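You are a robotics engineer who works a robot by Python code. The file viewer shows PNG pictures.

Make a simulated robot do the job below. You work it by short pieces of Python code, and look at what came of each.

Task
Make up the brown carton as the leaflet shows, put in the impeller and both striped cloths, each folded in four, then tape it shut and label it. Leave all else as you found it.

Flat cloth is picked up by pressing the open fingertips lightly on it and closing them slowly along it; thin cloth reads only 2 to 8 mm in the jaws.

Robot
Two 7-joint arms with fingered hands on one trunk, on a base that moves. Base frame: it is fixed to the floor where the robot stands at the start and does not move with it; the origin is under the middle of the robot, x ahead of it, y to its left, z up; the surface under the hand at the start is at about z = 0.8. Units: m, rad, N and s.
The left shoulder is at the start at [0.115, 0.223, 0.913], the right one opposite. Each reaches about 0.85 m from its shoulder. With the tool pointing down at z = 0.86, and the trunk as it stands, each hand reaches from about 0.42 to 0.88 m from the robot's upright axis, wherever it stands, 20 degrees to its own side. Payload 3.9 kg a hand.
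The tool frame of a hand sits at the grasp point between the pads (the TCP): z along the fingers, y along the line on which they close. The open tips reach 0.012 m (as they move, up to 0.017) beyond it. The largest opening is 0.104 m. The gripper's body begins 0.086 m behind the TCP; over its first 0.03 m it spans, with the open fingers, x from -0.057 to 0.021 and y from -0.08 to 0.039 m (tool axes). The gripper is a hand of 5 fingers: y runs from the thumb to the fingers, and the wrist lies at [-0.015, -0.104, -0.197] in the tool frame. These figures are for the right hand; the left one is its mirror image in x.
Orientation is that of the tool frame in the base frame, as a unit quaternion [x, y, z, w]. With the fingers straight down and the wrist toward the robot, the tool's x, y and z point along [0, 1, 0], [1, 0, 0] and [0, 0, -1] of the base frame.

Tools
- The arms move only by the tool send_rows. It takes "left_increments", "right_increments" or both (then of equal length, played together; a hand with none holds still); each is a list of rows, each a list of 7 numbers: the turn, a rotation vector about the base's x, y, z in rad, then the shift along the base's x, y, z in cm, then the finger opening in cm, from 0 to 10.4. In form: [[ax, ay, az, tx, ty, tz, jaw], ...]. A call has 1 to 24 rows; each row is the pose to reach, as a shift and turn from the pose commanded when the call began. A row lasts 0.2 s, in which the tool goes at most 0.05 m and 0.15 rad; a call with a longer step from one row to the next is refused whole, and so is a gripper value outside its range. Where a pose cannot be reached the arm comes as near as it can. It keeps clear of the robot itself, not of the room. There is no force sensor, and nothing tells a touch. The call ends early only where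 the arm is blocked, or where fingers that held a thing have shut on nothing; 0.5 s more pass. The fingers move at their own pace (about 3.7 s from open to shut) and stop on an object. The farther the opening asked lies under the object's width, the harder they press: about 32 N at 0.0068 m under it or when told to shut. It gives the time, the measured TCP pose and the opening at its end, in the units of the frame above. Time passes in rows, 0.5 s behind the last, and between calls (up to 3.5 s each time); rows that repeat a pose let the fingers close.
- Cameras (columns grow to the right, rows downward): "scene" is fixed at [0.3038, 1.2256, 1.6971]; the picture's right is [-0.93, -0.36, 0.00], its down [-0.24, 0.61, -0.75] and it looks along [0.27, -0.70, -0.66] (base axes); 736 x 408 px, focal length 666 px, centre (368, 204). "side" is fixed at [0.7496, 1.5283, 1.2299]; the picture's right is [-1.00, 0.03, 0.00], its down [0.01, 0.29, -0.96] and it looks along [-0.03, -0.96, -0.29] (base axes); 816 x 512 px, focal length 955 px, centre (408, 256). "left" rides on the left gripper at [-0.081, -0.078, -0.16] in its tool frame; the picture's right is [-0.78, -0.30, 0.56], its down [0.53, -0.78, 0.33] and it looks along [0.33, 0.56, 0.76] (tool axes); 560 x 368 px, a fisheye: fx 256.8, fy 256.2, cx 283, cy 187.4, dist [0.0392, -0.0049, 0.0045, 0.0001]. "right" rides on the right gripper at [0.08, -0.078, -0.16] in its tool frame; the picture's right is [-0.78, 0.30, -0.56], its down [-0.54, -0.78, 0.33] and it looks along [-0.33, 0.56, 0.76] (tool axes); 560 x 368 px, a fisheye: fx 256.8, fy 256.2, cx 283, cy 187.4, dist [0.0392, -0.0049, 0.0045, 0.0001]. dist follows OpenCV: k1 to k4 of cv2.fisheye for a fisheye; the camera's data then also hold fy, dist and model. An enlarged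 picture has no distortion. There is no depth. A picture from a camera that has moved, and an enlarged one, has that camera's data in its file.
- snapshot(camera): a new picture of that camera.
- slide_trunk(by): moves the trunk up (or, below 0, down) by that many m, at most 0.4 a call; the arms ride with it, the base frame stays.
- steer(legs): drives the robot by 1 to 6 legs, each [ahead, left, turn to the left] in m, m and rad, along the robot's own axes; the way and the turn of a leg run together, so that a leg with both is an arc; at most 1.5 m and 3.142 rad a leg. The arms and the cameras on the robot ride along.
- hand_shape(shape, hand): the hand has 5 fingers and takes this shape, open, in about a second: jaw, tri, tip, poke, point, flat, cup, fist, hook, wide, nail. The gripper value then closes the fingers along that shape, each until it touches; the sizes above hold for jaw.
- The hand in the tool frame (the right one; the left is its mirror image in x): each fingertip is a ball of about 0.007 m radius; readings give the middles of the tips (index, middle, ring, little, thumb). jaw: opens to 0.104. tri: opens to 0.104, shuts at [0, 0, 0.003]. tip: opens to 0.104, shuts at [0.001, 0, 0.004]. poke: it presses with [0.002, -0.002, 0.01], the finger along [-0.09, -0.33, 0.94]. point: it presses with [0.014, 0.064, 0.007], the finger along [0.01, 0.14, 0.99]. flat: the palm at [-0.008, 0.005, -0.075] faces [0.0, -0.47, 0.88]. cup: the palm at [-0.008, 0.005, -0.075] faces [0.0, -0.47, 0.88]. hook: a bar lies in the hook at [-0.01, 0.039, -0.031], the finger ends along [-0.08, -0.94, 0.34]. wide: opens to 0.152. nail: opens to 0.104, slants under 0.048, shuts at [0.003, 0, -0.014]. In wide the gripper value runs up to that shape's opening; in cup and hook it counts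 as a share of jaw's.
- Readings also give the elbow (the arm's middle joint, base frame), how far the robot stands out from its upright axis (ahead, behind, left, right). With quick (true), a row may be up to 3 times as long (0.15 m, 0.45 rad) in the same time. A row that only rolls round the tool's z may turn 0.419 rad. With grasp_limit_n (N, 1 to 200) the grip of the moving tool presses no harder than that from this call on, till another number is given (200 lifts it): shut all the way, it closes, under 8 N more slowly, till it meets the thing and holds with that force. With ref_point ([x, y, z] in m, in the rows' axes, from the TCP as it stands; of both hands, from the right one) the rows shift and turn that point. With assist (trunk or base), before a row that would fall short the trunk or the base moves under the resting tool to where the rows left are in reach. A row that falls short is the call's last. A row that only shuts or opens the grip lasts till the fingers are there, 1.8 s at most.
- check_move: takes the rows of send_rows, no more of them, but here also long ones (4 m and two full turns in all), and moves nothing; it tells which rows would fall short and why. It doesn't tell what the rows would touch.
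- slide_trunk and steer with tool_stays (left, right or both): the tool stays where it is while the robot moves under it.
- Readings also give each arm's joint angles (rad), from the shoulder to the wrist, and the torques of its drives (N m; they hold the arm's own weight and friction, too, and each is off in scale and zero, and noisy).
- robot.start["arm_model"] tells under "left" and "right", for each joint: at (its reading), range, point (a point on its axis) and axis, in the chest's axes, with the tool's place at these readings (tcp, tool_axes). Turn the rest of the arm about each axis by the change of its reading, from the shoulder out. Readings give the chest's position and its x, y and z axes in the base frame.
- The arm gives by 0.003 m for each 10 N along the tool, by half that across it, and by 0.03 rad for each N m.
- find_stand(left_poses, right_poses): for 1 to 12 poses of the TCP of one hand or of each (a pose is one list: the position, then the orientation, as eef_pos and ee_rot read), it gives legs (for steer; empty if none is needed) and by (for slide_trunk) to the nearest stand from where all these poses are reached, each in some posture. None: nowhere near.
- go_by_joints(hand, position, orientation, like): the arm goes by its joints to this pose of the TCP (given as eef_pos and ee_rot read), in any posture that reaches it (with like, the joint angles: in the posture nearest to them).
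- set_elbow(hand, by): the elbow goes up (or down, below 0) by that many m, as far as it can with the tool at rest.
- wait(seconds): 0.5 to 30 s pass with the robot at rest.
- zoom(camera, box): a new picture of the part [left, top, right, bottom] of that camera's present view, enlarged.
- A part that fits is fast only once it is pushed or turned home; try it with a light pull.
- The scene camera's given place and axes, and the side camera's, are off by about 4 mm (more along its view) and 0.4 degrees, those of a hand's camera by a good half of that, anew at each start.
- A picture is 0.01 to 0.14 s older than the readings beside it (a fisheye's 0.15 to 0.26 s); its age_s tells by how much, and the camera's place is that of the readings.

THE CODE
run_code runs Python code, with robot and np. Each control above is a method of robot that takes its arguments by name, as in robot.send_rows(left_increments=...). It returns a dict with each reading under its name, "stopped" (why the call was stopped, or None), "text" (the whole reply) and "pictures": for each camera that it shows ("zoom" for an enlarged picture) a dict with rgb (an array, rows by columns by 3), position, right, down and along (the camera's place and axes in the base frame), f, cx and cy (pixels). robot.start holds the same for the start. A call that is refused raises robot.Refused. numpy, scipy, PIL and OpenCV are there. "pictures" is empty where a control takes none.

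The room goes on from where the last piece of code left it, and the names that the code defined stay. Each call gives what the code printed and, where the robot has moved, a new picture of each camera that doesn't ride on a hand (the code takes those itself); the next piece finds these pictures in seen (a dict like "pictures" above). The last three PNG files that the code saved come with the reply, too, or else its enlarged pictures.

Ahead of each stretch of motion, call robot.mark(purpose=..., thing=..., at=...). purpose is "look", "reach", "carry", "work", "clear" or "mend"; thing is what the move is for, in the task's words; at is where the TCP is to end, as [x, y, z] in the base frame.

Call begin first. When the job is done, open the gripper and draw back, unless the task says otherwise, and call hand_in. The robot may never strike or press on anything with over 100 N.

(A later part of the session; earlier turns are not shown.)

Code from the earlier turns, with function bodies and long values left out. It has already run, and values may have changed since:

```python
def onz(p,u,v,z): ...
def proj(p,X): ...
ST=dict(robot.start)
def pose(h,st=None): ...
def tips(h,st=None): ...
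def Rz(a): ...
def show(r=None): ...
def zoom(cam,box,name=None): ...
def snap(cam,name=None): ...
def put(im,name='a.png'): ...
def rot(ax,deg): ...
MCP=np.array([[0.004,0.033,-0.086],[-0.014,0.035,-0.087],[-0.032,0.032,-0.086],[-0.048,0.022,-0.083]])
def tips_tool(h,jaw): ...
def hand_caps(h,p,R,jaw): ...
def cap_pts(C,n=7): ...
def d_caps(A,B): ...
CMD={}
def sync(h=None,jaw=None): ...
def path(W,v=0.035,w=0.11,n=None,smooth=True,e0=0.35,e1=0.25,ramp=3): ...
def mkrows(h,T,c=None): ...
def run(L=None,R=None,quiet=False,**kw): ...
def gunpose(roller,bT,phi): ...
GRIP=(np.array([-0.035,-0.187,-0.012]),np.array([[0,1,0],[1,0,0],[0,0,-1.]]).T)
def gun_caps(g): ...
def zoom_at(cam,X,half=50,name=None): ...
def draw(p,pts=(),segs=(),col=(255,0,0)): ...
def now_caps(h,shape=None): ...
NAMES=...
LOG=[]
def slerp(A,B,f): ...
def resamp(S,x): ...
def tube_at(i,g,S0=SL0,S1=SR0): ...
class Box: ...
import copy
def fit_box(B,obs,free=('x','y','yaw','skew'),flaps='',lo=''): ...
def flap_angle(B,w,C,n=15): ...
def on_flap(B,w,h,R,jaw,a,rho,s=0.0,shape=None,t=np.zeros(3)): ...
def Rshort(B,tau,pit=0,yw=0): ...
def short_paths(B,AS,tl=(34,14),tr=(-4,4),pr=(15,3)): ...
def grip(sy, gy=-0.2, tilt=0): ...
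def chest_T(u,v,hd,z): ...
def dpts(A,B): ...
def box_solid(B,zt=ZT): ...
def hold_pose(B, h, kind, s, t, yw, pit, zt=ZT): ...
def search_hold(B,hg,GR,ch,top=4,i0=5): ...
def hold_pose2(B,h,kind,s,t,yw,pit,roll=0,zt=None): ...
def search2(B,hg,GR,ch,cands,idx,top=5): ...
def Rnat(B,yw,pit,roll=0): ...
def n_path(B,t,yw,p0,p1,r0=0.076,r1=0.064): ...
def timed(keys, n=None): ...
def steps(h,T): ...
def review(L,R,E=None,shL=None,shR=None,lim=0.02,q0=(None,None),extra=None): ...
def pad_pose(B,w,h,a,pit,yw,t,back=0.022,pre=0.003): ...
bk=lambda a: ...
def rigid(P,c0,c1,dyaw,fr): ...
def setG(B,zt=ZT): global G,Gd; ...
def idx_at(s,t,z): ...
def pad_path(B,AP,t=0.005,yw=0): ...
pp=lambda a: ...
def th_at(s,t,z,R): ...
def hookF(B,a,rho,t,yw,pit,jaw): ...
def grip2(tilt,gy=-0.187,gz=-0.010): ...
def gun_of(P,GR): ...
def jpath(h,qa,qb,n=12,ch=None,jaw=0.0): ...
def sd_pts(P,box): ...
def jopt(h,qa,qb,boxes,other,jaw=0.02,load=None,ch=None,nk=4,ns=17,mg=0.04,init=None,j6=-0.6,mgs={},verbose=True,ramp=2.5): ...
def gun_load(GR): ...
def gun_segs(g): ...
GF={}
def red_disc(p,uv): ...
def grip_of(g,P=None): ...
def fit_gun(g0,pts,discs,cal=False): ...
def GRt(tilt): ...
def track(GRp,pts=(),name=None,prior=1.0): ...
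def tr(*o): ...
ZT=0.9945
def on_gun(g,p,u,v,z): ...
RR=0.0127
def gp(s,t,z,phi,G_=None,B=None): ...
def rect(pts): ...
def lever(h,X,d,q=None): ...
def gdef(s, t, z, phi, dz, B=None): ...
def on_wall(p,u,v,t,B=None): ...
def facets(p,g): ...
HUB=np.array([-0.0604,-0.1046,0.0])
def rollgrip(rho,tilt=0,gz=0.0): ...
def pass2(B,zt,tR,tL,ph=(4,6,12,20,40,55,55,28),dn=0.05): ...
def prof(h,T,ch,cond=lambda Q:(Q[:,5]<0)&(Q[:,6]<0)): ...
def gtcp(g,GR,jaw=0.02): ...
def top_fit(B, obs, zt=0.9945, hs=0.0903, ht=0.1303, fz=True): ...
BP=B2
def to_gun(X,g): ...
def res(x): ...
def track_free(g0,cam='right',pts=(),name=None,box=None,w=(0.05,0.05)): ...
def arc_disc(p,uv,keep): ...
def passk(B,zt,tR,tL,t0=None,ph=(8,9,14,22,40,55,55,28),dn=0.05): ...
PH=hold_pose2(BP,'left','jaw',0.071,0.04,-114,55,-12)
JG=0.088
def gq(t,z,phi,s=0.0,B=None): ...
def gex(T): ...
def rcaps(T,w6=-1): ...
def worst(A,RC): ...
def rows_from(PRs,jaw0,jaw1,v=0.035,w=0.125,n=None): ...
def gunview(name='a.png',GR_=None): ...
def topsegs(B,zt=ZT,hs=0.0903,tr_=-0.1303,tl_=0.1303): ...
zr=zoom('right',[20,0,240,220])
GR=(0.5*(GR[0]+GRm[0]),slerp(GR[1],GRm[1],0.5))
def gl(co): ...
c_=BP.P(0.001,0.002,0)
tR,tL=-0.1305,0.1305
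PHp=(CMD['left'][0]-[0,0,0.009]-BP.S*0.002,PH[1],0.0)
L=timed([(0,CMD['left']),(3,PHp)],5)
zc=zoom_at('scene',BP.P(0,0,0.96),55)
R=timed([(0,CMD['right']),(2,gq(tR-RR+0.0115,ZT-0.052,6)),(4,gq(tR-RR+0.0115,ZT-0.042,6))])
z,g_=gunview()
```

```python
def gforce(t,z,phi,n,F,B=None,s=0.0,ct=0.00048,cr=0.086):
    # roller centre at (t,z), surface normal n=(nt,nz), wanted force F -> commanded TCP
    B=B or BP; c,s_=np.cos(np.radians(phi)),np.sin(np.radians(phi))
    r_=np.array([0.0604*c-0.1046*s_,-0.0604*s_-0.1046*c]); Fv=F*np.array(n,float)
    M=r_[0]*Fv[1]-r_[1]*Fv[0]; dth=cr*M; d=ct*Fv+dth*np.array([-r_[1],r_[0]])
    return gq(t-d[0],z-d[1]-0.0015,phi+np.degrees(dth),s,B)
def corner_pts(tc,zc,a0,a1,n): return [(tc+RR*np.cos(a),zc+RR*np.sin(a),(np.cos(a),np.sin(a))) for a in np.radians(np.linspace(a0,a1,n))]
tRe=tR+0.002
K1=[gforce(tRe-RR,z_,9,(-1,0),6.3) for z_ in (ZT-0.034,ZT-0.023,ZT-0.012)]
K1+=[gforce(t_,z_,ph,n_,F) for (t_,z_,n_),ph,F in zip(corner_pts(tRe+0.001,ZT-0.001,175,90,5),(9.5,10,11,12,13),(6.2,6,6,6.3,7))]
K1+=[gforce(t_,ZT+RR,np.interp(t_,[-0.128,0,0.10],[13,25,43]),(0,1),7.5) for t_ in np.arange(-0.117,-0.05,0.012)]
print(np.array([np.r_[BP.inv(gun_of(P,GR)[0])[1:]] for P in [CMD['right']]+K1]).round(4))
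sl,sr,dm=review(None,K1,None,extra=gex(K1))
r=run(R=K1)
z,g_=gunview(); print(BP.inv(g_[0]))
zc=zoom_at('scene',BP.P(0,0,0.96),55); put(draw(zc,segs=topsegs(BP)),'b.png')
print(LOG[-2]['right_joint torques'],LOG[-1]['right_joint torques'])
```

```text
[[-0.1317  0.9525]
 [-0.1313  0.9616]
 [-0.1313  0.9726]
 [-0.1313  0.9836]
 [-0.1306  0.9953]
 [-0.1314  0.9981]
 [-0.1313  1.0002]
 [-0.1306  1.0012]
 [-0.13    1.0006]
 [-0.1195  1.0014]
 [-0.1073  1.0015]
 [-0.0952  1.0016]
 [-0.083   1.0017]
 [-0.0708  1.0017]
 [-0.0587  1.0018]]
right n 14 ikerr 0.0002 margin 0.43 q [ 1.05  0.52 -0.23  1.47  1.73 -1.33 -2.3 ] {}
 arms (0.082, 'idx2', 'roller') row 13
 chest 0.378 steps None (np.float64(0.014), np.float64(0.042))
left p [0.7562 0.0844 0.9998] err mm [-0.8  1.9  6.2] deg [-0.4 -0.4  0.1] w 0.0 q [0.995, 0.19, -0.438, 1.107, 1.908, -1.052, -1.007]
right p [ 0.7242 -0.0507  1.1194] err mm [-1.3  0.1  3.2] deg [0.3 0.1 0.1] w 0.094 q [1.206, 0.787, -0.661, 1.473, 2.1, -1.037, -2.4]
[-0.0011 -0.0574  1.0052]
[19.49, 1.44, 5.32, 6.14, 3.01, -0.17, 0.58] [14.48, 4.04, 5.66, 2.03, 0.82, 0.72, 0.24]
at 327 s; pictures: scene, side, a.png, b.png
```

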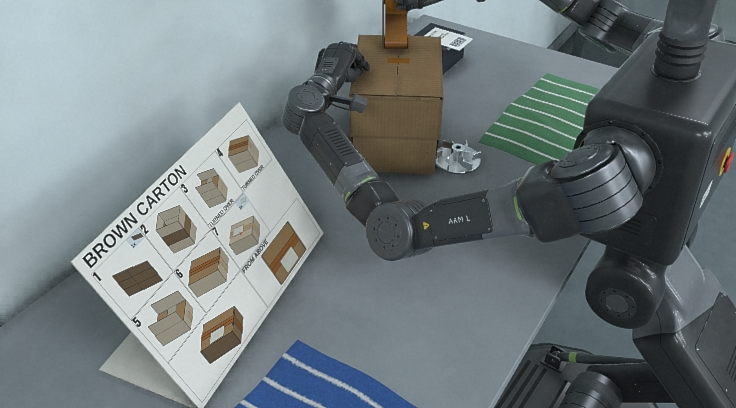

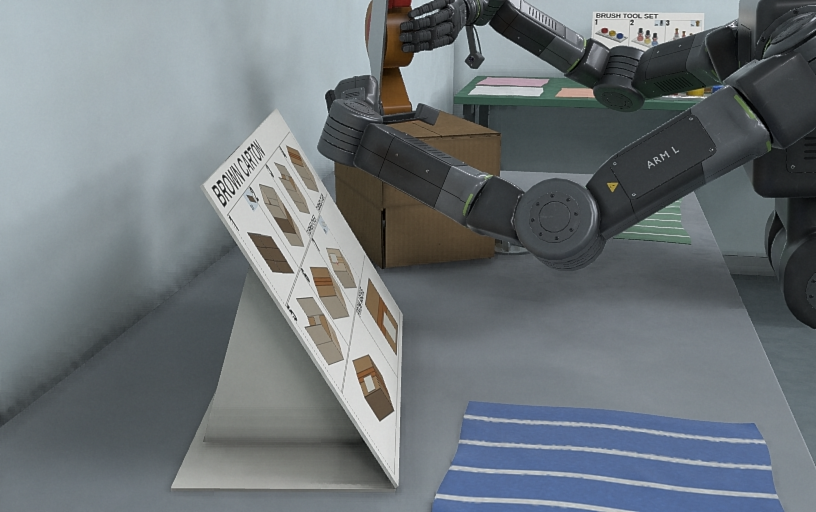

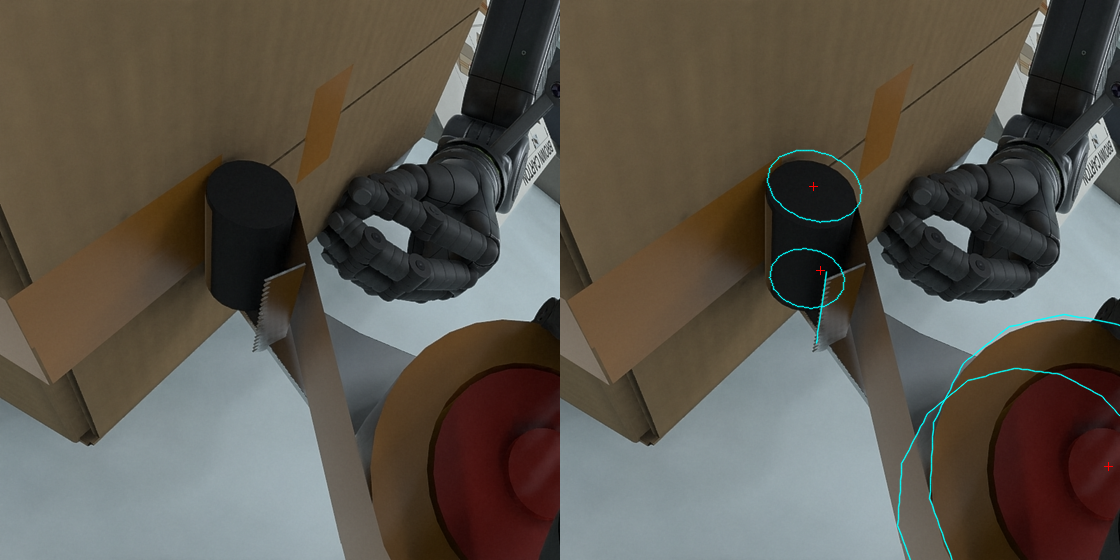

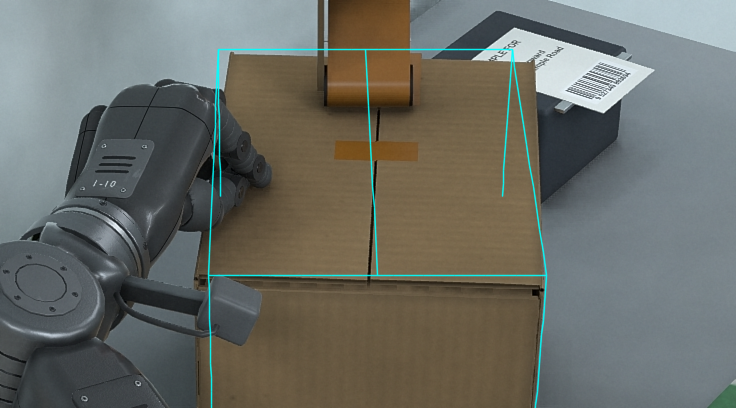

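```python
def rigid_update(B,p,old,new,z):
    A_=np.array([onz(p,u,v,z)[:2] for u,v in old]); B_=np.array([onz(p,u,v,z)[:2] for u,v in new]); ca,cb=A_.mean(0),B_.mean(0)
    H=(A_-ca).T@(B_-cb); th=np.arctan2(H[0,1]-H[1,0],H[0,0]+H[1,1]); R2_=Rz(np.degrees(th))[:2,:2]
    b=copy.deepcopy(B); b.x,b.y=R2_@(np.array([B.x,B.y])-ca)+cb; b.yaw+=np.degrees(th); print('turn',np.degrees(th).round(2),'shift',B.inv(b.P(0,0,0)).round(4),'res',np.abs((A_-ca)@R2_.T+cb-B_).max().round(4)); return b
BPo=copy.deepcopy(BP)
BP=rigid_update(BPo,zc,[(213,52),(515,52),(546,276),(200,275),(372,275),(326,136),(409,154)],[(230,53),(532,62),(541,288),(197,277),(369,281),(335,141),(418,161)],ZT)
pl=snap('left'); put(draw(pl,segs=topsegs(BP,hs=0.092)),'a.png'); zr=zoom('right',[20,0,300,280]); put(np.hstack([zr['rgb'],draw(zr,segs=topsegs(BP,hs=0.092))]),'b.png')
print(BP.inv(gun_of(pose('right'),GR)[0]),BP.inv(tips('left')).round(3), BP.inv([0.547,0.058,0.8]))
```

```text
turn -2.93 shift [-0.0041  0.007   0.    ] res 0.0015
[ 0.0063 -0.0642  1.0052] [[0.063 0.033 1.   ]
 [0.079 0.022 1.001]
 [0.096 0.021 0.998]
 [0.116 0.027 0.999]
 [0.074 0.031 1.001]] [-0.136   0.0734  0.8   ]
at 327 s; pictures: a.png, b.png
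```

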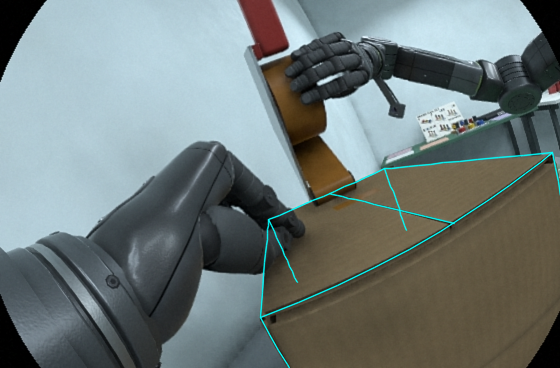

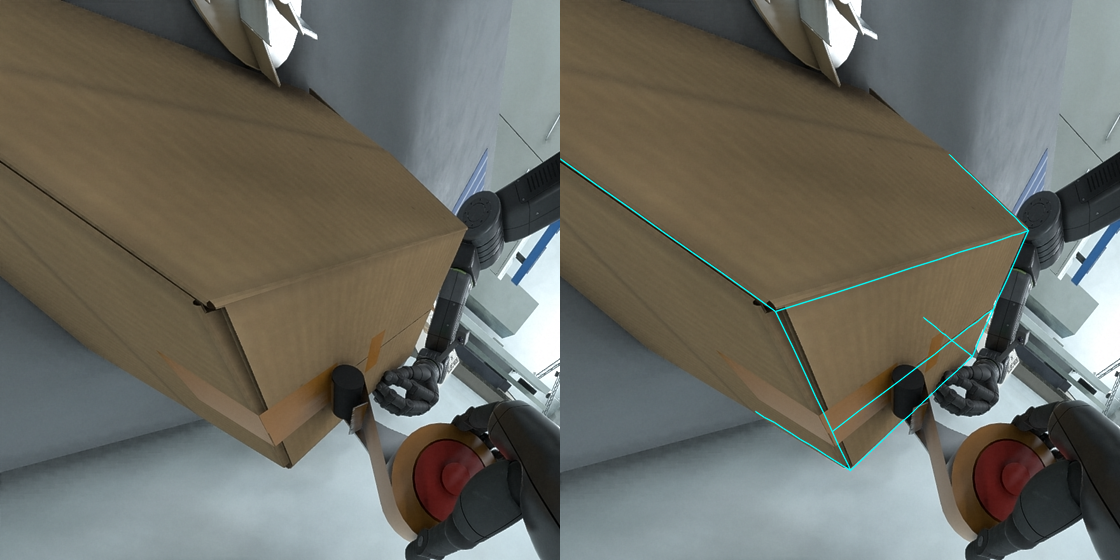

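```python
ts_=np.r_[-0.055,np.arange(-0.042,0.121,0.0135)]
Bmix=lambda a: (lambda b:(setattr(b,'yaw',BPo.yaw*(1-a)+BP.yaw*a),b)[1])(copy.deepcopy(BP))
K2=[]
for i,t_ in enumerate(ts_):
    a_=min(1,(i+1)/5); P=gforce(t_,ZT+RR,np.interp(t_,[-0.064,0,0.12],[19.5,27,50]),(0,1),8.0,s=0.005*(1-a_))
    g_=gun_of(P,GR); K2.append(gtcp((g_[0],Rz((BPo.yaw-BP.yaw)*(1-a_))@g_[1]),GR,JG))
PHp=(CMD['left'][0]-[0,0,0.002],PH[1],0.0)
L=timed([(0,CMD['left']),(8,CMD['left']),(len(K2),PHp)])
sl,sr,dm=review(L,K2,None,extra=gex(K2)); assert dm>0.02
r=run(L=L,R=K2)
z,g_=gunview(); print(BP.inv(g_[0]))
zc=zoom_at('scene',BPo.P(0,0,0.96),55); put(draw(zc,segs=topsegs(BP)),'b.png')
print(LOG[-2]['right_joint torques'],LOG[-1]['right_joint torques'])
```

```text
left n 14 ikerr 0.0000 margin 0.52 q [ 0.97  0.12 -0.32  1.07  1.79 -1.13 -1.01] {}
right n 14 ikerr 0.0000 margin 0.36 q [ 1.43  0.58 -1.04  2.16  1.08 -1.01 -1.49] {}
 arms (0.029, 'idx2', 'roller') row 6
 chest 0.164 steps (np.float64(0.0), np.float64(0.0)) (np.float64(0.019), np.float64(0.042))
left p [0.7561 0.0849 0.9994] err mm [-0.9  2.4  7.8] deg [-0.6 -0.5  0.1] w 0.0 q [0.993, 0.188, -0.438, 1.103, 1.909, -1.054, -1.012]
right p [0.6407 0.1803 1.1138] err mm [-1.3  0.8  3. ] deg [-0.3 -0.  -0.1] w 0.094 q [1.457, 0.586, -1.056, 2.168, 1.087, -1.007, -1.468]
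[-0.0012  0.1239  1.0039]
[14.48, 4.04, 5.66, 2.03, 0.82, 0.72, 0.24] [14.13, 0.07, 6.92, -0.43, -0.44, 1.19, 0.34]
at 330 s; pictures: scene, side, a.png, b.png
```

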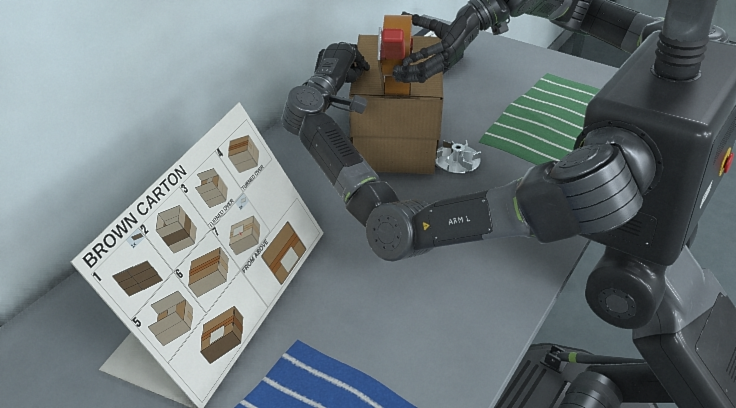

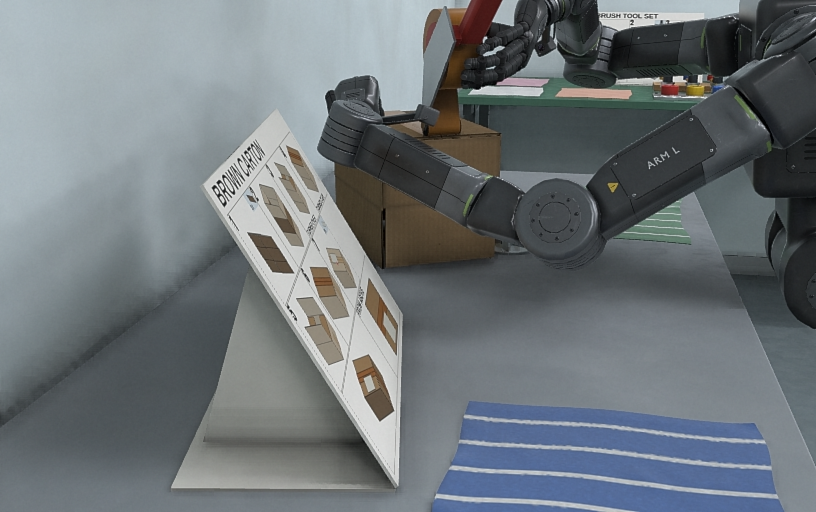

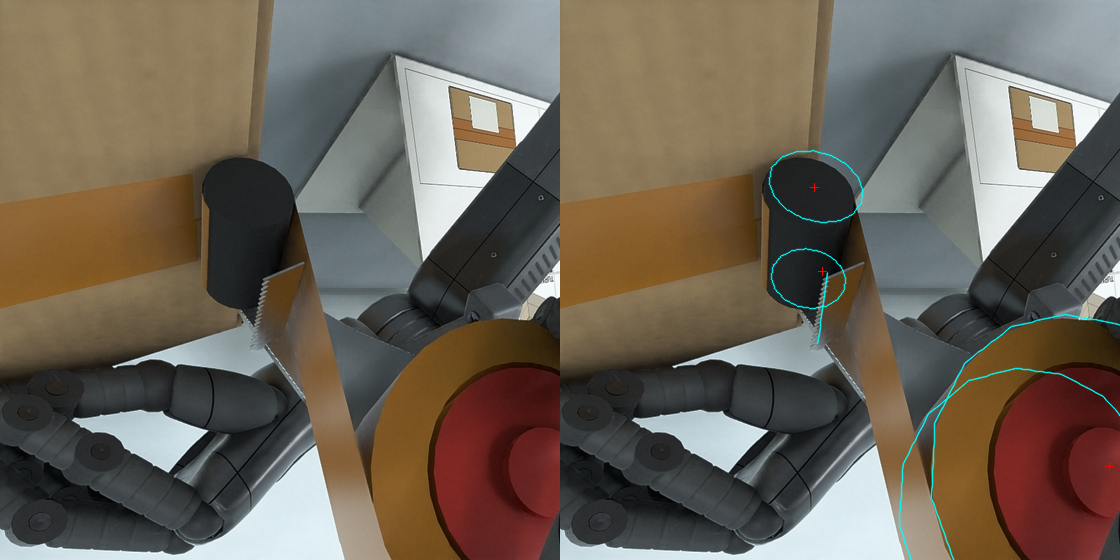

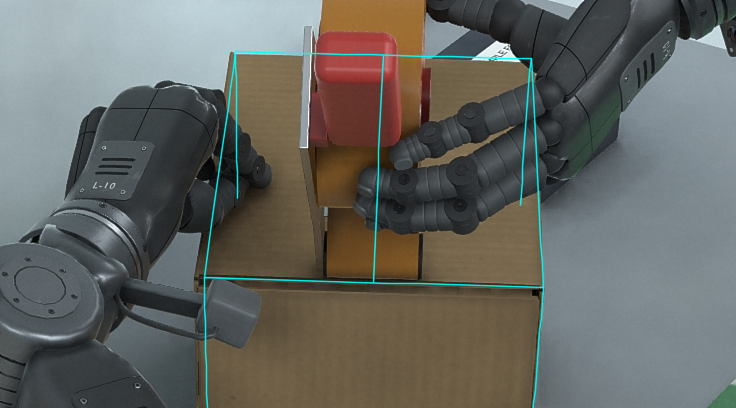

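```python
for uv,zz in (((255,2),ZT),((248,150),ZT),((272,2),ZT-0.005),((262,158),ZT-0.005)): print(BP.inv(onz(z,*uv,zz)).round(4))
gm=fit_gun(gun_of(pose('right'),GR),[(z,'roller',248,189),(z,'tipT',262,279),(z,'tipB',251,347),(z,'root',303,264),(z,'hub',549,470)],[(z,np.array([(435,470),(441,428),(463,393),(492,374),(527,367),(555,371),(442,515),(458,548)],float))])
GRm=grip_of(gm); print(BP.inv(gm[0]))
zl=zoom_at('left',gm[0],90); put(draw(zl,segs=topsegs(BP,hs=0.092)+gun_segs(gm)),'a.png')
```

```text
[-0.0797  0.1248  0.9945]
[-0.032   0.1252  0.9945]
[-0.0755  0.1312  0.9895]
[-0.0211  0.1322  0.9895]
gun res 1.3 0.59
grip pos [-0.0574 -0.1     0.0085] rot xyz [  7.7   4.1 -13.9]
[-0.0026  0.1216  1.0053]
at 330 s; pictures: a.png
```

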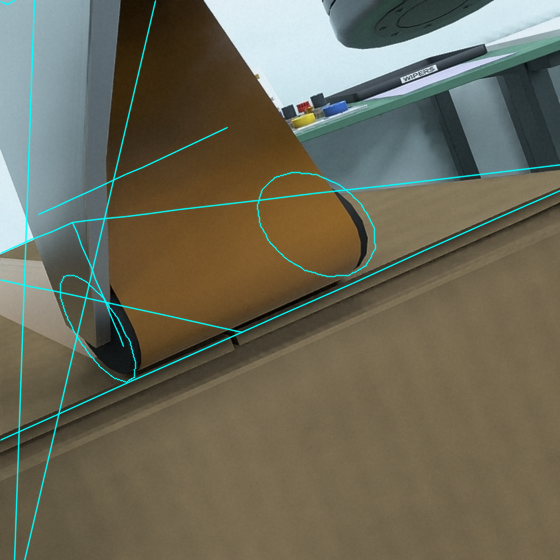

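```python
K3=[gforce(t_,z_,ph,n_,F) for (t_,z_,n_),ph,F in zip(corner_pts(0.129,ZT-0.002,85,5,5),(51,52,53,54,54),(7.5,7,6.5,6.3,6.3))]
K3+=[gforce(0.1315+RR,z_,54,(1,0),6.3) for z_ in (ZT-0.011,ZT-0.022,ZT-0.033,ZT-0.044,ZT-0.053)]
print(np.array([np.r_[BP.inv(gun_of(P,GR)[0])[1:]] for P in [CMD['right']]+K3]).round(4))
sl,sr,dm=review(None,K3,None,extra=gex(K3)); assert dm>0.02
r=run(R=K3)
z,g_=gunview(); print(BP.inv(g_[0]))
zc=zoom_at('scene',BPo.P(0,0,0.96),55); put(draw(zc,segs=topsegs(BP)),'b.png')
zl=snap('left','c.png')
print(LOG[-2]['right_joint torques'],LOG[-1]['right_joint torques'])
```

```text
[[0.1232 1.0007]
 [0.1322 0.9991]
 [0.1325 0.9996]
 [0.133  0.999 ]
 [0.133  0.9972]
 [0.1323 0.9947]
 [0.1346 0.9849]
 [0.1346 0.9739]
 [0.1346 0.9629]
 [0.1346 0.9519]
 [0.1346 0.9429]]
right n 10 ikerr 0.0000 margin 0.30 q [ 1.48  0.54 -1.32  2.22  0.8  -0.98 -1.35] {}
 arms (0.024, 'cam', 'roll') row 9
 chest 0.144 steps None (np.float64(0.012), np.float64(0.043))
STOPPED stopped in row 10 (right hand): the held thing left the tool; the commanded pose is now the measured one
time_s: 333.5
left_eef_pos: [0.7571, 0.0841, 1.0001]
left_ee_rot: [0.881, 0.022, -0.101, 0.462]
left_width: 0.0
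left_shape: jaw
left_fingertips: [[-0.0068, 0.0012, 0.0037], [0.0109, 0.0072, 0.0053], [0.0271, 0.0048, 0.0004], [0.0435, 0.0014, -0.0121], [0.0028, 0.0033, -0.0004]]
left_joint angles: [0.995, 0.187, -0.435, 1.108, 1.906, -1.052, -1.011]
left_joint torques: [16.31, -0.72, 3.32, 4.84, 0.44, 0.19, 0.08]
left_elbow: [0.538, 0.457, 0.94]
right_eef_pos: [0.6327, 0.2066, 1.0479]
right_ee_rot: [-0.336, 0.649, -0.201, 0.652]
right_width: 0.0872
right_shape: wide
right_fingertips: [[0.0058, 
left p [0.7571 0.0841 1.0001] err mm [0.1 1.6 8.5] deg [-0.7 -0.5  0.1] w 0.0 q [0.995, 0.187, -0.435, 1.108, 1.906, -1.052, -1.011]
right p [0.6327 0.2066 1.0479] err mm [-0.6  0.3  2. ] deg [ 0.3  0.1 -0. ] w 0.0872 q [1.384, 0.517, -1.21, 2.232, 0.806, -1.061, -1.417]
Traceback (most recent call last):
  File "code229", line 6, in <module>
    r=run(R=K3)
RuntimeError: stopped
at 334 s; pictures: scene, side
```

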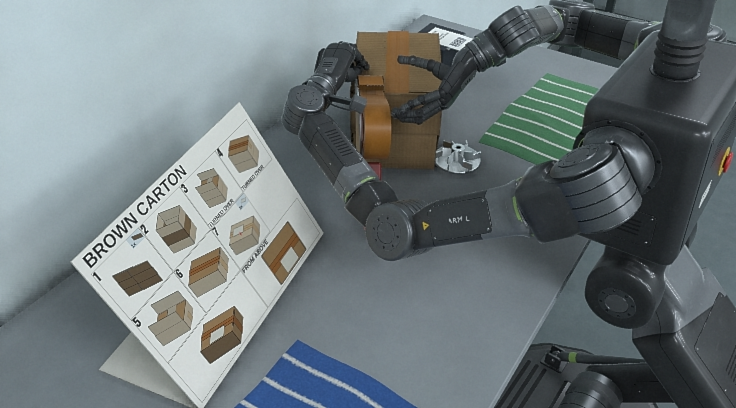

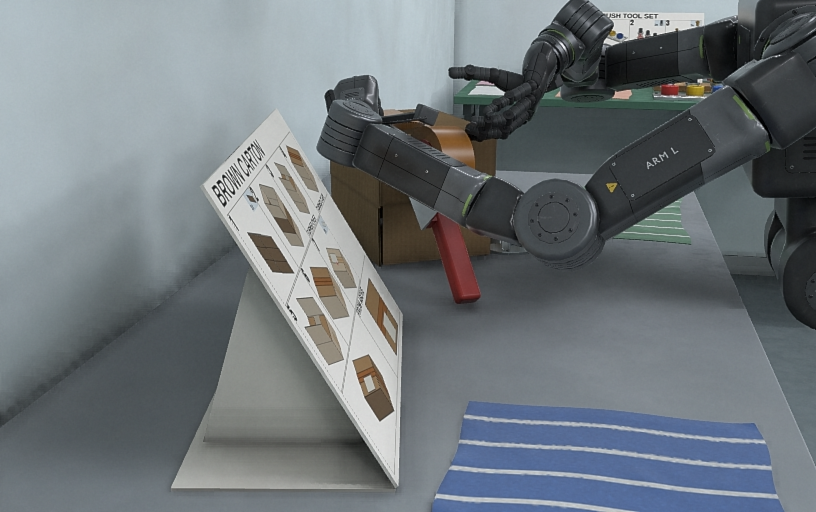

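```python
show()
zc=zoom('scene',[280,10,500,200]); put(zc['rgb'],'a.png')
zs=zoom('side',[310,70,570,320]); put(zs['rgb'],'b.png')
pl=snap('left'); pr=snap('right'); put(np.vstack([pl['rgb'],pr['rgb']]),'c.png')
```

```text
t 333.5 stopped stopped in row 10 (right hand): the held thing left the tool; the commanded pose is now the measured one
left [0.7571, 0.0841, 1.0001] [0.881, 0.022, -0.101, 0.462] w 0.0 q [0.995, 0.187, -0.435, 1.108, 1.906, -1.052, -1.011] el [0.538, 0.457, 0.94]
right [0.6327, 0.2066, 1.0479] [-0.336, 0.649, -0.201, 0.652] w 0.0872 q [1.384, 0.517, -1.21, 2.232, 0.806, -1.061, -1.417] el [0.384, -0.169, 1.053]
base [0.1775, 0.2704, -0.274] chest [0.1709, 0.2724, 1.1265] [0.9603, -0.2662, -0.0834] trunk [-0.242, 0.149] [0.67, 0.4, 0.35, 0.44]
at 334 s; pictures: a.png, b.png, c.png
```

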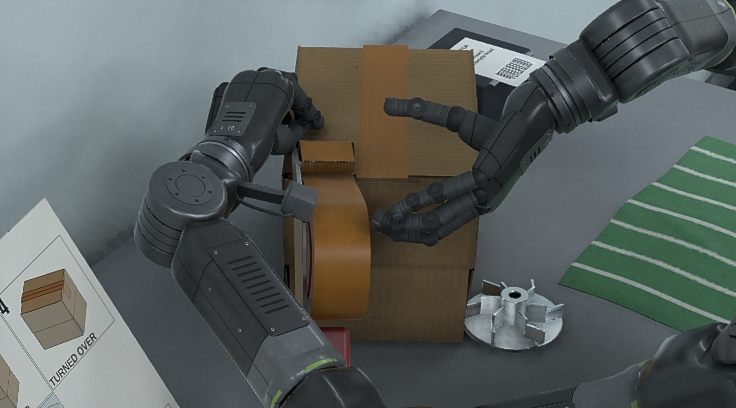

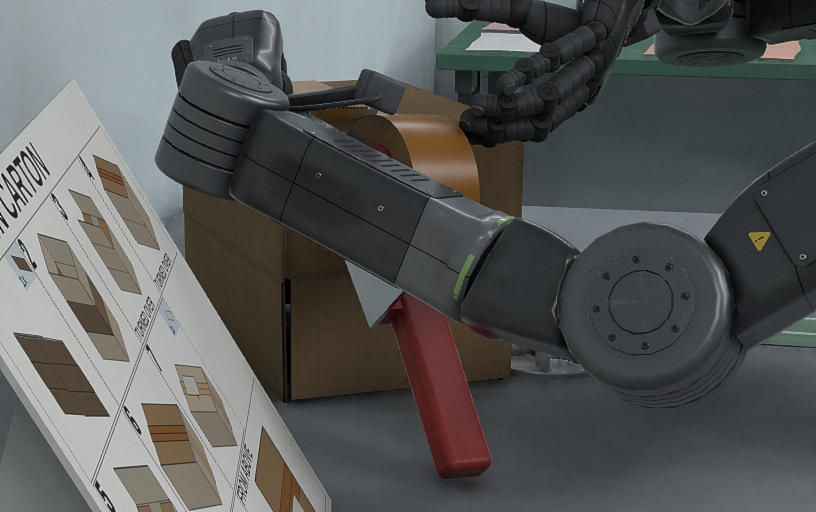

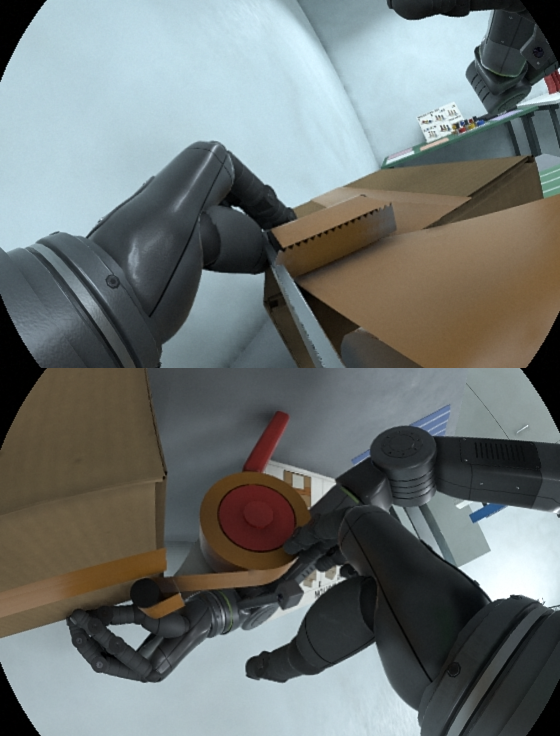

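```python
zr=zoom('right',[110,30,340,260]); put(zr['rgb'],'a.png')
zr2=zoom('right',[50,140,200,290]); put(zr2['rgb'],'b.png')
zc2=zoom('scene',[330,50,450,190]); put(zc2['rgb'],'c.png')
```

```text
at 334 s; pictures: a.png, b.png, c.png
```

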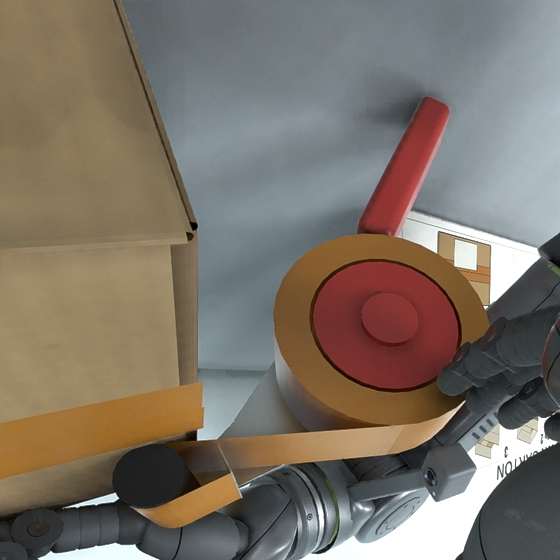

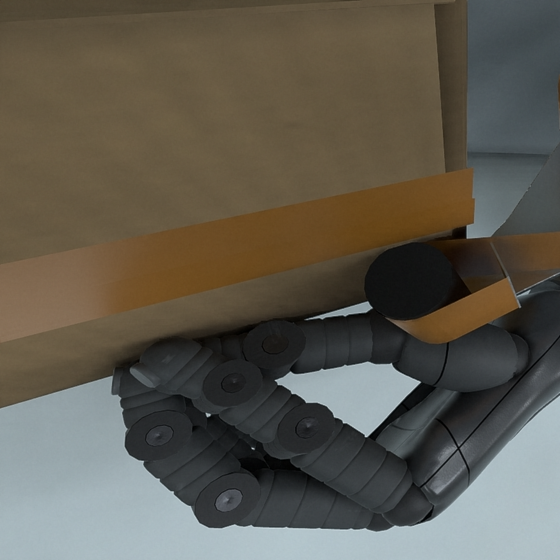

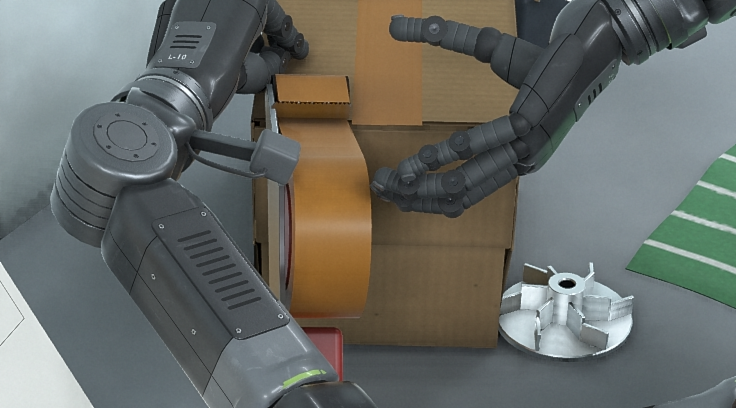

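```python
GF['hEnd']=np.array([-0.035,-0.2935,0.0])
c=np.array([(315,313),(322,287),(345,269),(375,264),(410,272),(440,295),(456,325),(455,345),(432,380),(400,388),(365,380),(332,355),(318,333)],float)
g0=gunpose(BP.P(0.055,0.115,1.005),BP.T,125)
gF=fit_gun(g0,[(zr,'roller',152,475),(zr,'tipT',241,498),(zr,'root',219,444),(zr,'hub',391,317),(zr2,'roller',410,281),(zr2,'tipT',520,308),(zr2,'root',490,238),(zc2,'tipT',349,103),(zc2,'tipB',277,102),(zs,'hEnd',467,470)],[(zr,c)])
print(BP.inv(gF[0]),(gF[1].T@Rz(BP.yaw)).round(3),BP.inv(gF[0]+gF[1]@HUB),BP.inv(gF[0]+gF[1]@GF['hEnd']))
BP2=rigid_update(BP,zc,[tuple(proj(zc,onz(zoom_at('scene',BPo.P(0,0,0.96),55),u,v,ZT))) for u,v in [(230,53),(532,62),(541,288)]],[(298,46),(473,50),(480,178)],ZT)
put(np.hstack([draw(zr,segs=gun_segs(gF)+topsegs(BP2,hs=0.092)),np.pad(draw(zs,segs=gun_segs(gF)),((0,48),(0,0),(0,0)))]),'a.png'); put(draw(zc,segs=gun_segs(gF)+topsegs(BP2,hs=0.092)),'b.png')
GC=gun_caps(gF); print(worst(now_caps('left'),[[((9,9,9),(9,9,9),0)]*0+now_caps('right')+GC]))
print([(NAMES[i],round(d_caps([a_],GC),3)) for i,a_ in enumerate(now_caps('right')) if d_caps([a_],GC)<0.03])
tt=((tips('right')-gF[0])@gF[1]-HUB); print(tt.round(4),np.hypot(tt[:,0],tt[:,1]))
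```

```text
gun res 10.2 0.94
[0.057  0.1016 1.007 ] [[ 0.158 -0.737 -0.657]
 [ 0.047 -0.659  0.751]
 [-0.986 -0.149 -0.07 ]] [0.0426 0.2151 0.9682] [0.0378 0.3208 0.8097]
turn 0.76 shift [ 0.0019 -0.0155  0.    ] res 0.001
[(0.004, 'th1', 'roller', 0), (0.008, 'cam', 'roll', 0), (0.011, 'th2', 'roller', 0), (0.026, 'fore', 'roll', 0), (0.031, 'palm1', 'roller', 0)]
[('idx2', np.float64(0.011)), ('mid2', np.float64(0.014)), ('ring2', np.float64(0.025))]
[[-0.0374  0.0239  0.0424]
 [-0.0522  0.026   0.0374]
 [-0.0696  0.0261  0.0349]
 [-0.0889  0.0292  0.0457]
 [-0.0366  0.1261  0.0512]] [0.0444 0.0583 0.0743 0.0935 0.1313]
at 334 s; pictures: a.png, b.png
```

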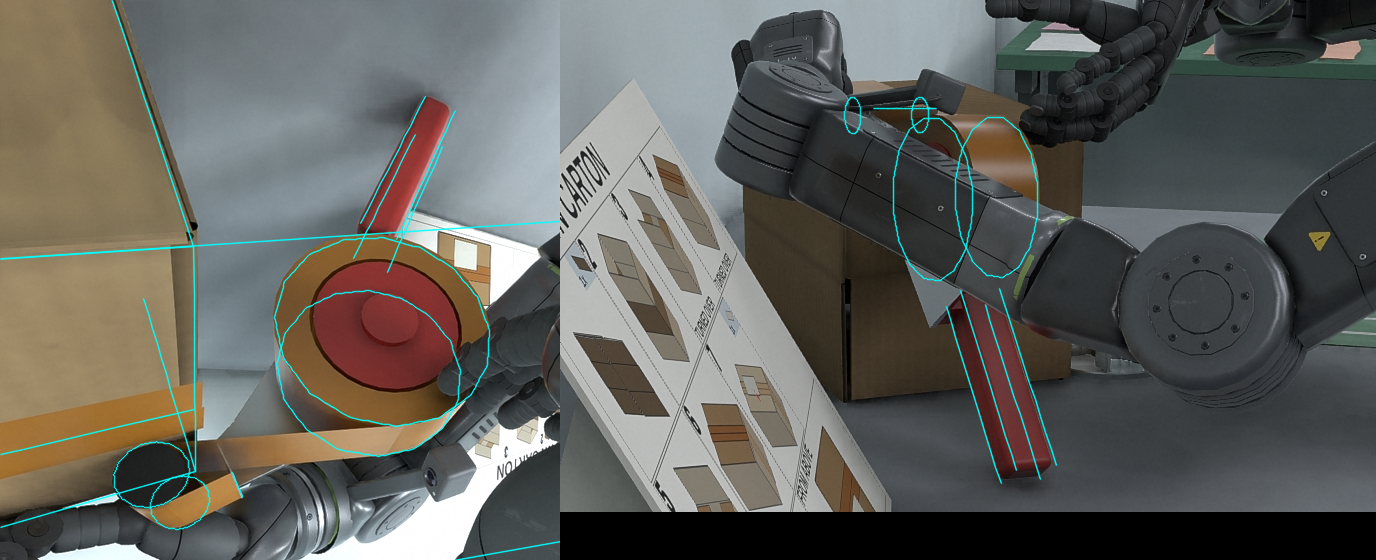

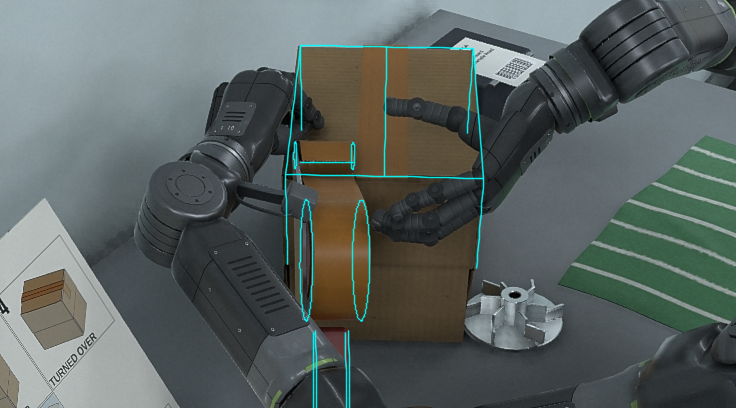

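```python
BP=BP2
tR_=tips('right'); Xm=(tR_[4]+tR_[0])/2-pose('right')[1][:,2]*0.03
z1=zoom_at('scene',Xm,38); z2=zoom_at('side',Xm,55); z3=zoom('left',[330,0,560,170]); z4=zoom('right',[230,120,470,360])
put(np.vstack([np.pad(draw(z1,pts=tR_),((0,0),(0,80),(0,0))),draw(z2,pts=tR_)]),'a.png'); put(np.hstack([np.pad(draw(z3,pts=tR_),((0,560-z3['rgb'].shape[0]),(0,0),(0,0))),draw(z4,pts=tR_)]),'b.png')
print(ST['right_fingertips'],MCP)
print([(n_,np.round(c_[0],3),np.round(c_[1],3),c_[2]) for n_,c_ in zip(NAMES,hand_caps('right',np.zeros(3),np.eye(3),0.1))][:10])
```

```text
[[0.0058, 0.0512, 0.0031], [-0.0099, 0.0505, 0.0035], [-0.0272, 0.0517, 0.0007], [-0.0427, 0.0487, -0.0151], [0.0002, -0.0512, 0.0034]] [[ 0.004  0.033 -0.086]
 [-0.014  0.035 -0.087]
 [-0.032  0.032 -0.086]
 [-0.048  0.022 -0.083]]
[('idx1', array([ 0.004,  0.033, -0.086]), array([ 0.005,  0.061, -0.046]), 0.009), ('idx2', array([ 0.005,  0.061, -0.046]), array([0.006, 0.056, 0.003]), 0.0075), ('mid1', array([-0.014,  0.035, -0.087]), array([-0.012,  0.064, -0.046]), 0.009), ('mid2', array([-0.012,  0.064, -0.046]), array([-0.011,  0.057,  0.004]), 0.0075), ('ring1', array([-0.032,  0.032, -0.086]), array([-0.03 ,  0.064, -0.049]), 0.009), ('ring2', array([-0.03 ,  0.064, -0.049]), array([-0.028,  0.058,  0.   ]), 0.0075), ('lit1', array([-0.048,  0.022, -0.083]), array([-0.045,  0.054, -0.059]), 0.009), ('lit2', array([-0.045,  0.054, -0.059]), array([-0.043,  0.055, -0.019]), 0.0075), ('th1', array([-0.003, -0.026, -0.09 ]), array([-0.002, -0.044, -0.049]), 0.014), ('th2', array([-0.002, -0.044, -0.049]), array([ 0.   , -0.057,  0.002]), 0.008)]
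at 334 s; pictures: a.png, b.png
```

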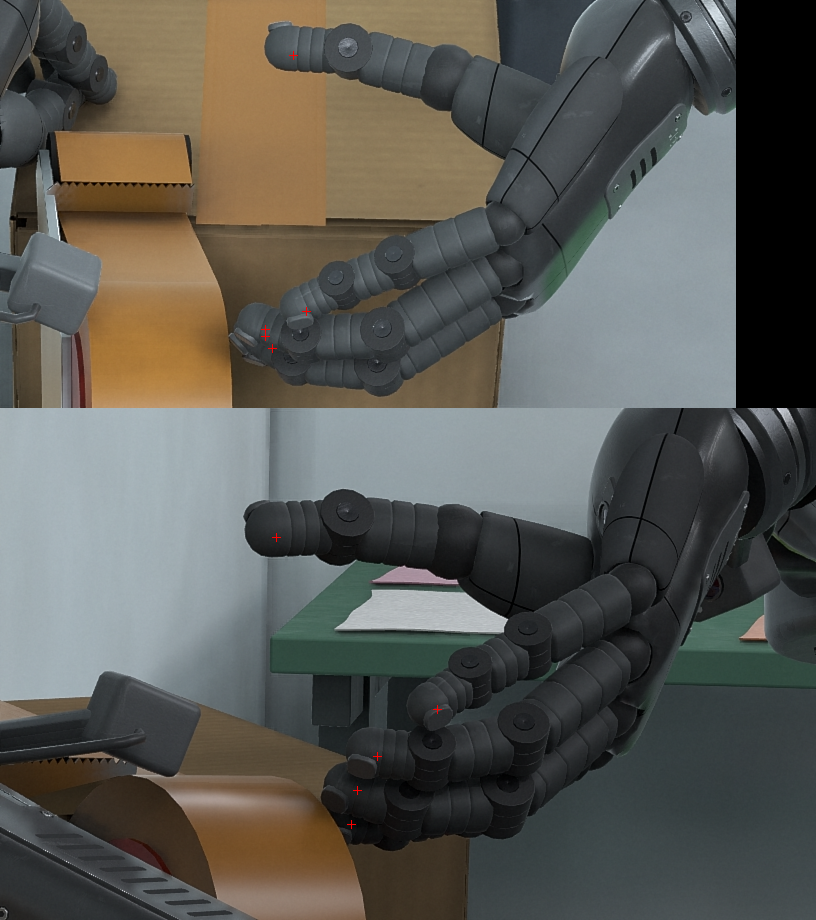

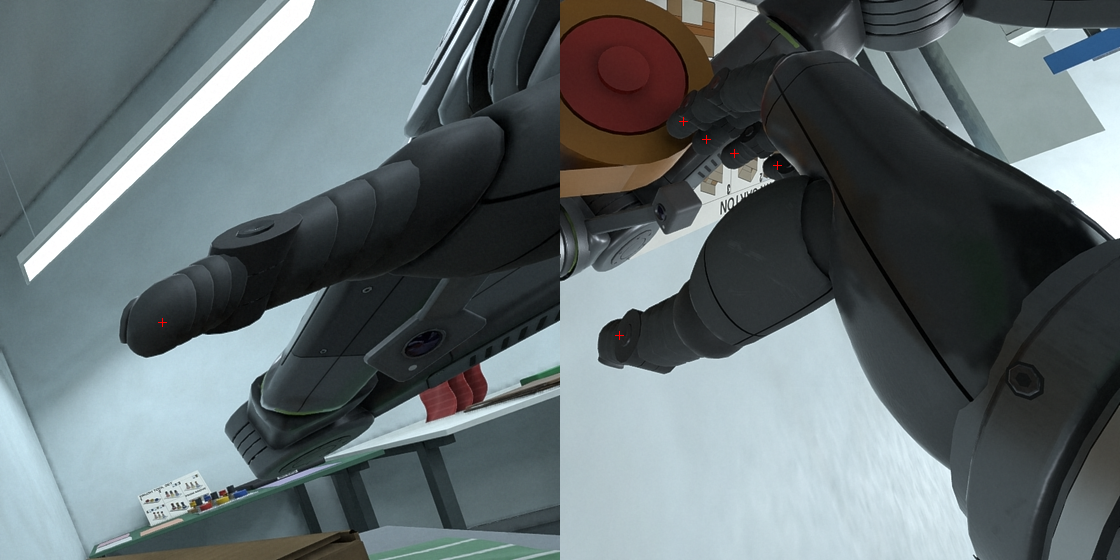

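```python
p_,R_=pose('right')
for nm,a_,b_ in (('th tip',(288,47),(272,120)),('th IP',(347,52),(347,120)),('th MCP',(443,77),(458,134)),('ring tip',(257,325),(372,345)),('ring DIP',(301,340),(432,347)),('ring PIP',(381,334),(522,325))):
    X_=tr((z1,*a_),(z2,*b_)); X_=X_[0] if isinstance(X_,tuple) else X_; print(nm,((X_-p_)@R_).round(4))
```

```text
th tip [-0.0024 -0.053   0.0049]
th IP [-0.0035 -0.0506 -0.0169]
th MCP [-0.0007 -0.0436 -0.0504]
ring tip [-0.0295  0.0514  0.0029]
ring DIP [-0.033   0.0567 -0.013 ]
ring PIP [-0.0352  0.0539 -0.04  ]
at 334 s; pictures: none, as the robot has not moved
```

```python
def rollgrip2(rho,tilt,ty,gz):
    Rg=Rz(rho)@rot([0,1,0],ty)@rot([1,0,0],tilt)@GRIP[1]; return (HUB+[0,0,gz]+Rg@np.array([0.007,0,0]),Rg)
GN2=rollgrip2(-12,9,-3,0.002)
tt=GN2[0]+tips_tool('right',0.104)@GN2[1].T-HUB; print(tt.round(4))
gX,gY,gZ=gF[1].T
PG=gtcp(gF,GN2); PG=(PG[0],PG[1],0.135); PGpre=(PG[0]+gZ*0.05,PG[1],0.14)
sync('right',0.088); p0,R0,_=CMD['right']
R=timed([(0,CMD['right']),(3,(p0+gZ*0.022+[0,0,0.0],slerp(R0,PG[1],0.1),0.10)),(14,PGpre)])
sl,sr,dm=review(None,R+path([PGpre,PG],n=4),{'box':box_solid(BP)})
print([round(float(d_caps(a_[1],gun_caps(gF))),3) for a_ in sr])
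print([np.round(a_[0],2).tolist() for a_ in sr[::4]])
print(robot.check_move(right_increments=mkrows('right',R+path([PGpre,PG],n=4)))['text'][:300])
print(np.round([BP.inv(c_[0]) for c_ in hand_caps('right',*PG)],3)[[8,9,13,14]])
```

```text
[[ 0.0595  0.001   0.0041]
 [ 0.0572 -0.0156  0.0005]
 [ 0.0545 -0.0328  0.0019]
 [ 0.047  -0.0494  0.0181]
 [-0.0561  0.0193 -0.002 ]]
right n 18 ikerr 0.0000 margin 0.21 q [ 1.63  0.06 -1.89  1.97  0.28 -1.63 -1.93] {}
 arms (0.013, 'cam', 'th2') row 17
 chest 0.091 steps None (np.float64(0.017), np.float64(0.162))
  left {'box': (-0.011, 0)}
  right {}
[0.015, 0.025, 0.028, 0.026, 0.024, 0.023, 0.022, 0.022, 0.021, 0.024, 0.027, 0.031, 0.034, 0.034, 0.026, 0.017, 0.011, 0.008]
[[1.41, 0.53, -1.24, 2.24, 0.8, -1.06, -1.41], [1.57, 0.5, -1.43, 2.31, 0.72, -1.2, -1.44], [1.72, 0.27, -1.77, 2.26, 0.49, -1.49, -1.59], [1.69, 0.1, -1.96, 2.16, 0.31, -1.71, -1.79], [1.64, 0.06, -1.9, 2.0, 0.29, -1.64, -1.91]]
every row is in reach
right fingertips at the last pose, as now bent (base frame): [[0.692, 0.209, 0.934], [0.689, 0.223, 0.924], [0.683, 0.234, 0.914], [0.664, 0.244, 0.905], [0.661, 0.269, 1.013]]
[[-0.05   0.244  0.98 ]
 [-0.011  0.257  1.007]
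 [-0.105  0.277  0.997]
 [-0.14   0.214  1.067]]
at 334 s; pictures: scene, side
```

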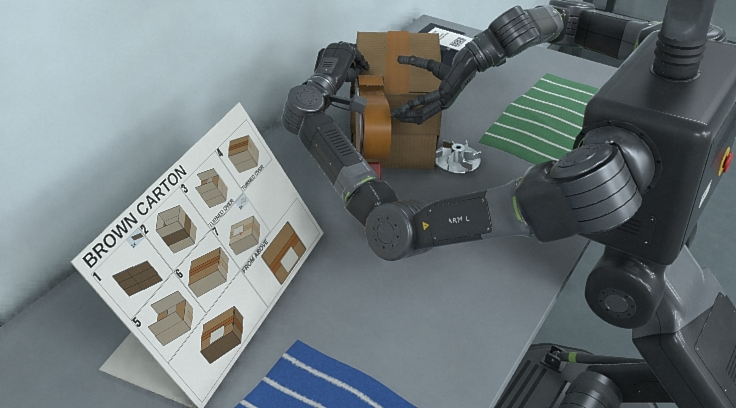

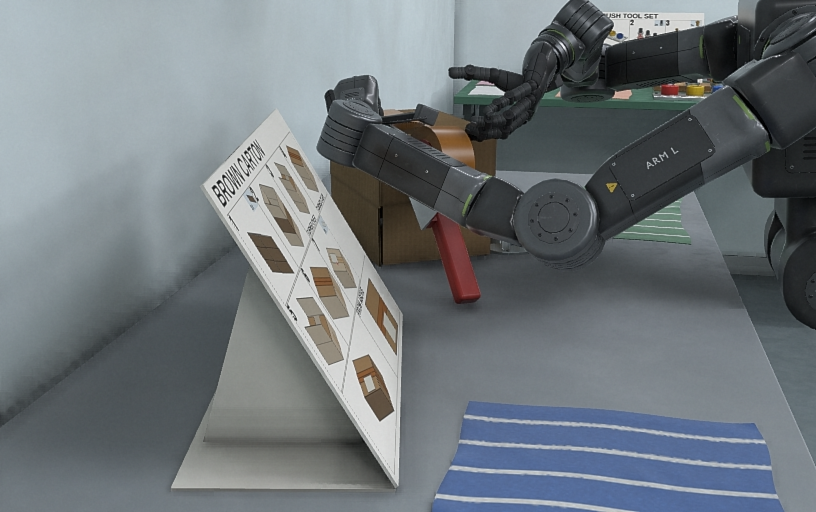

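```python
PGpre=(PG[0]+gZ*0.052,PG[1],0.132)
R=timed([(0,CMD['right']),(3,(p0+gZ*0.024,slerp(R0,PG[1],0.1),0.10)),(16,PGpre)]); print(steps('right',R))
thumb=PG[0]+PG[1]@np.array([0,-0.073,-0.006]); LC=now_caps('left'); print([(NAMES[i],round(float(dpts(np.array([np.r_[thumb,0.008]]),cap_pts([c_],9))),3)) for i,c_ in enumerate(LC) if i>=13])
robot.mark(purpose='mend',thing='tape gun',at=PG[0].tolist())
r=run(R=R)
z=zoom_at('right',gF[0]+gF[1]@np.array([-0.04,-0.07,0.025]),100); put(np.hstack([z['rgb'],draw(z,pts=[gF[0]+gF[1]@GF[k] for k in('roller','tipT','hub')],segs=gun_segs(gF))]),'a.png')
```

```text
(np.float64(0.012), np.float64(0.136))
[('flange', 0.095), ('cam', 0.02), ('wrist', 0.082), ('fore', 0.049), ('elbow', 0.156), ('upper', 0.164)]
left p [0.757  0.085  1.0002] err mm [0.  2.5 8.6] deg [-0.7 -0.5  0.2] w 0.0 q [0.993, 0.188, -0.435, 1.108, 1.908, -1.052, -1.009]
right p [0.6268 0.2168 0.9675] err mm [ 0.5 -1.3 -1. ] deg [-0.1  0.2  0.1] w 0.1252 q [1.642, 0.117, -1.939, 2.166, 0.262, -1.745, -1.854]
at 339 s; pictures: scene, side, a.png
```

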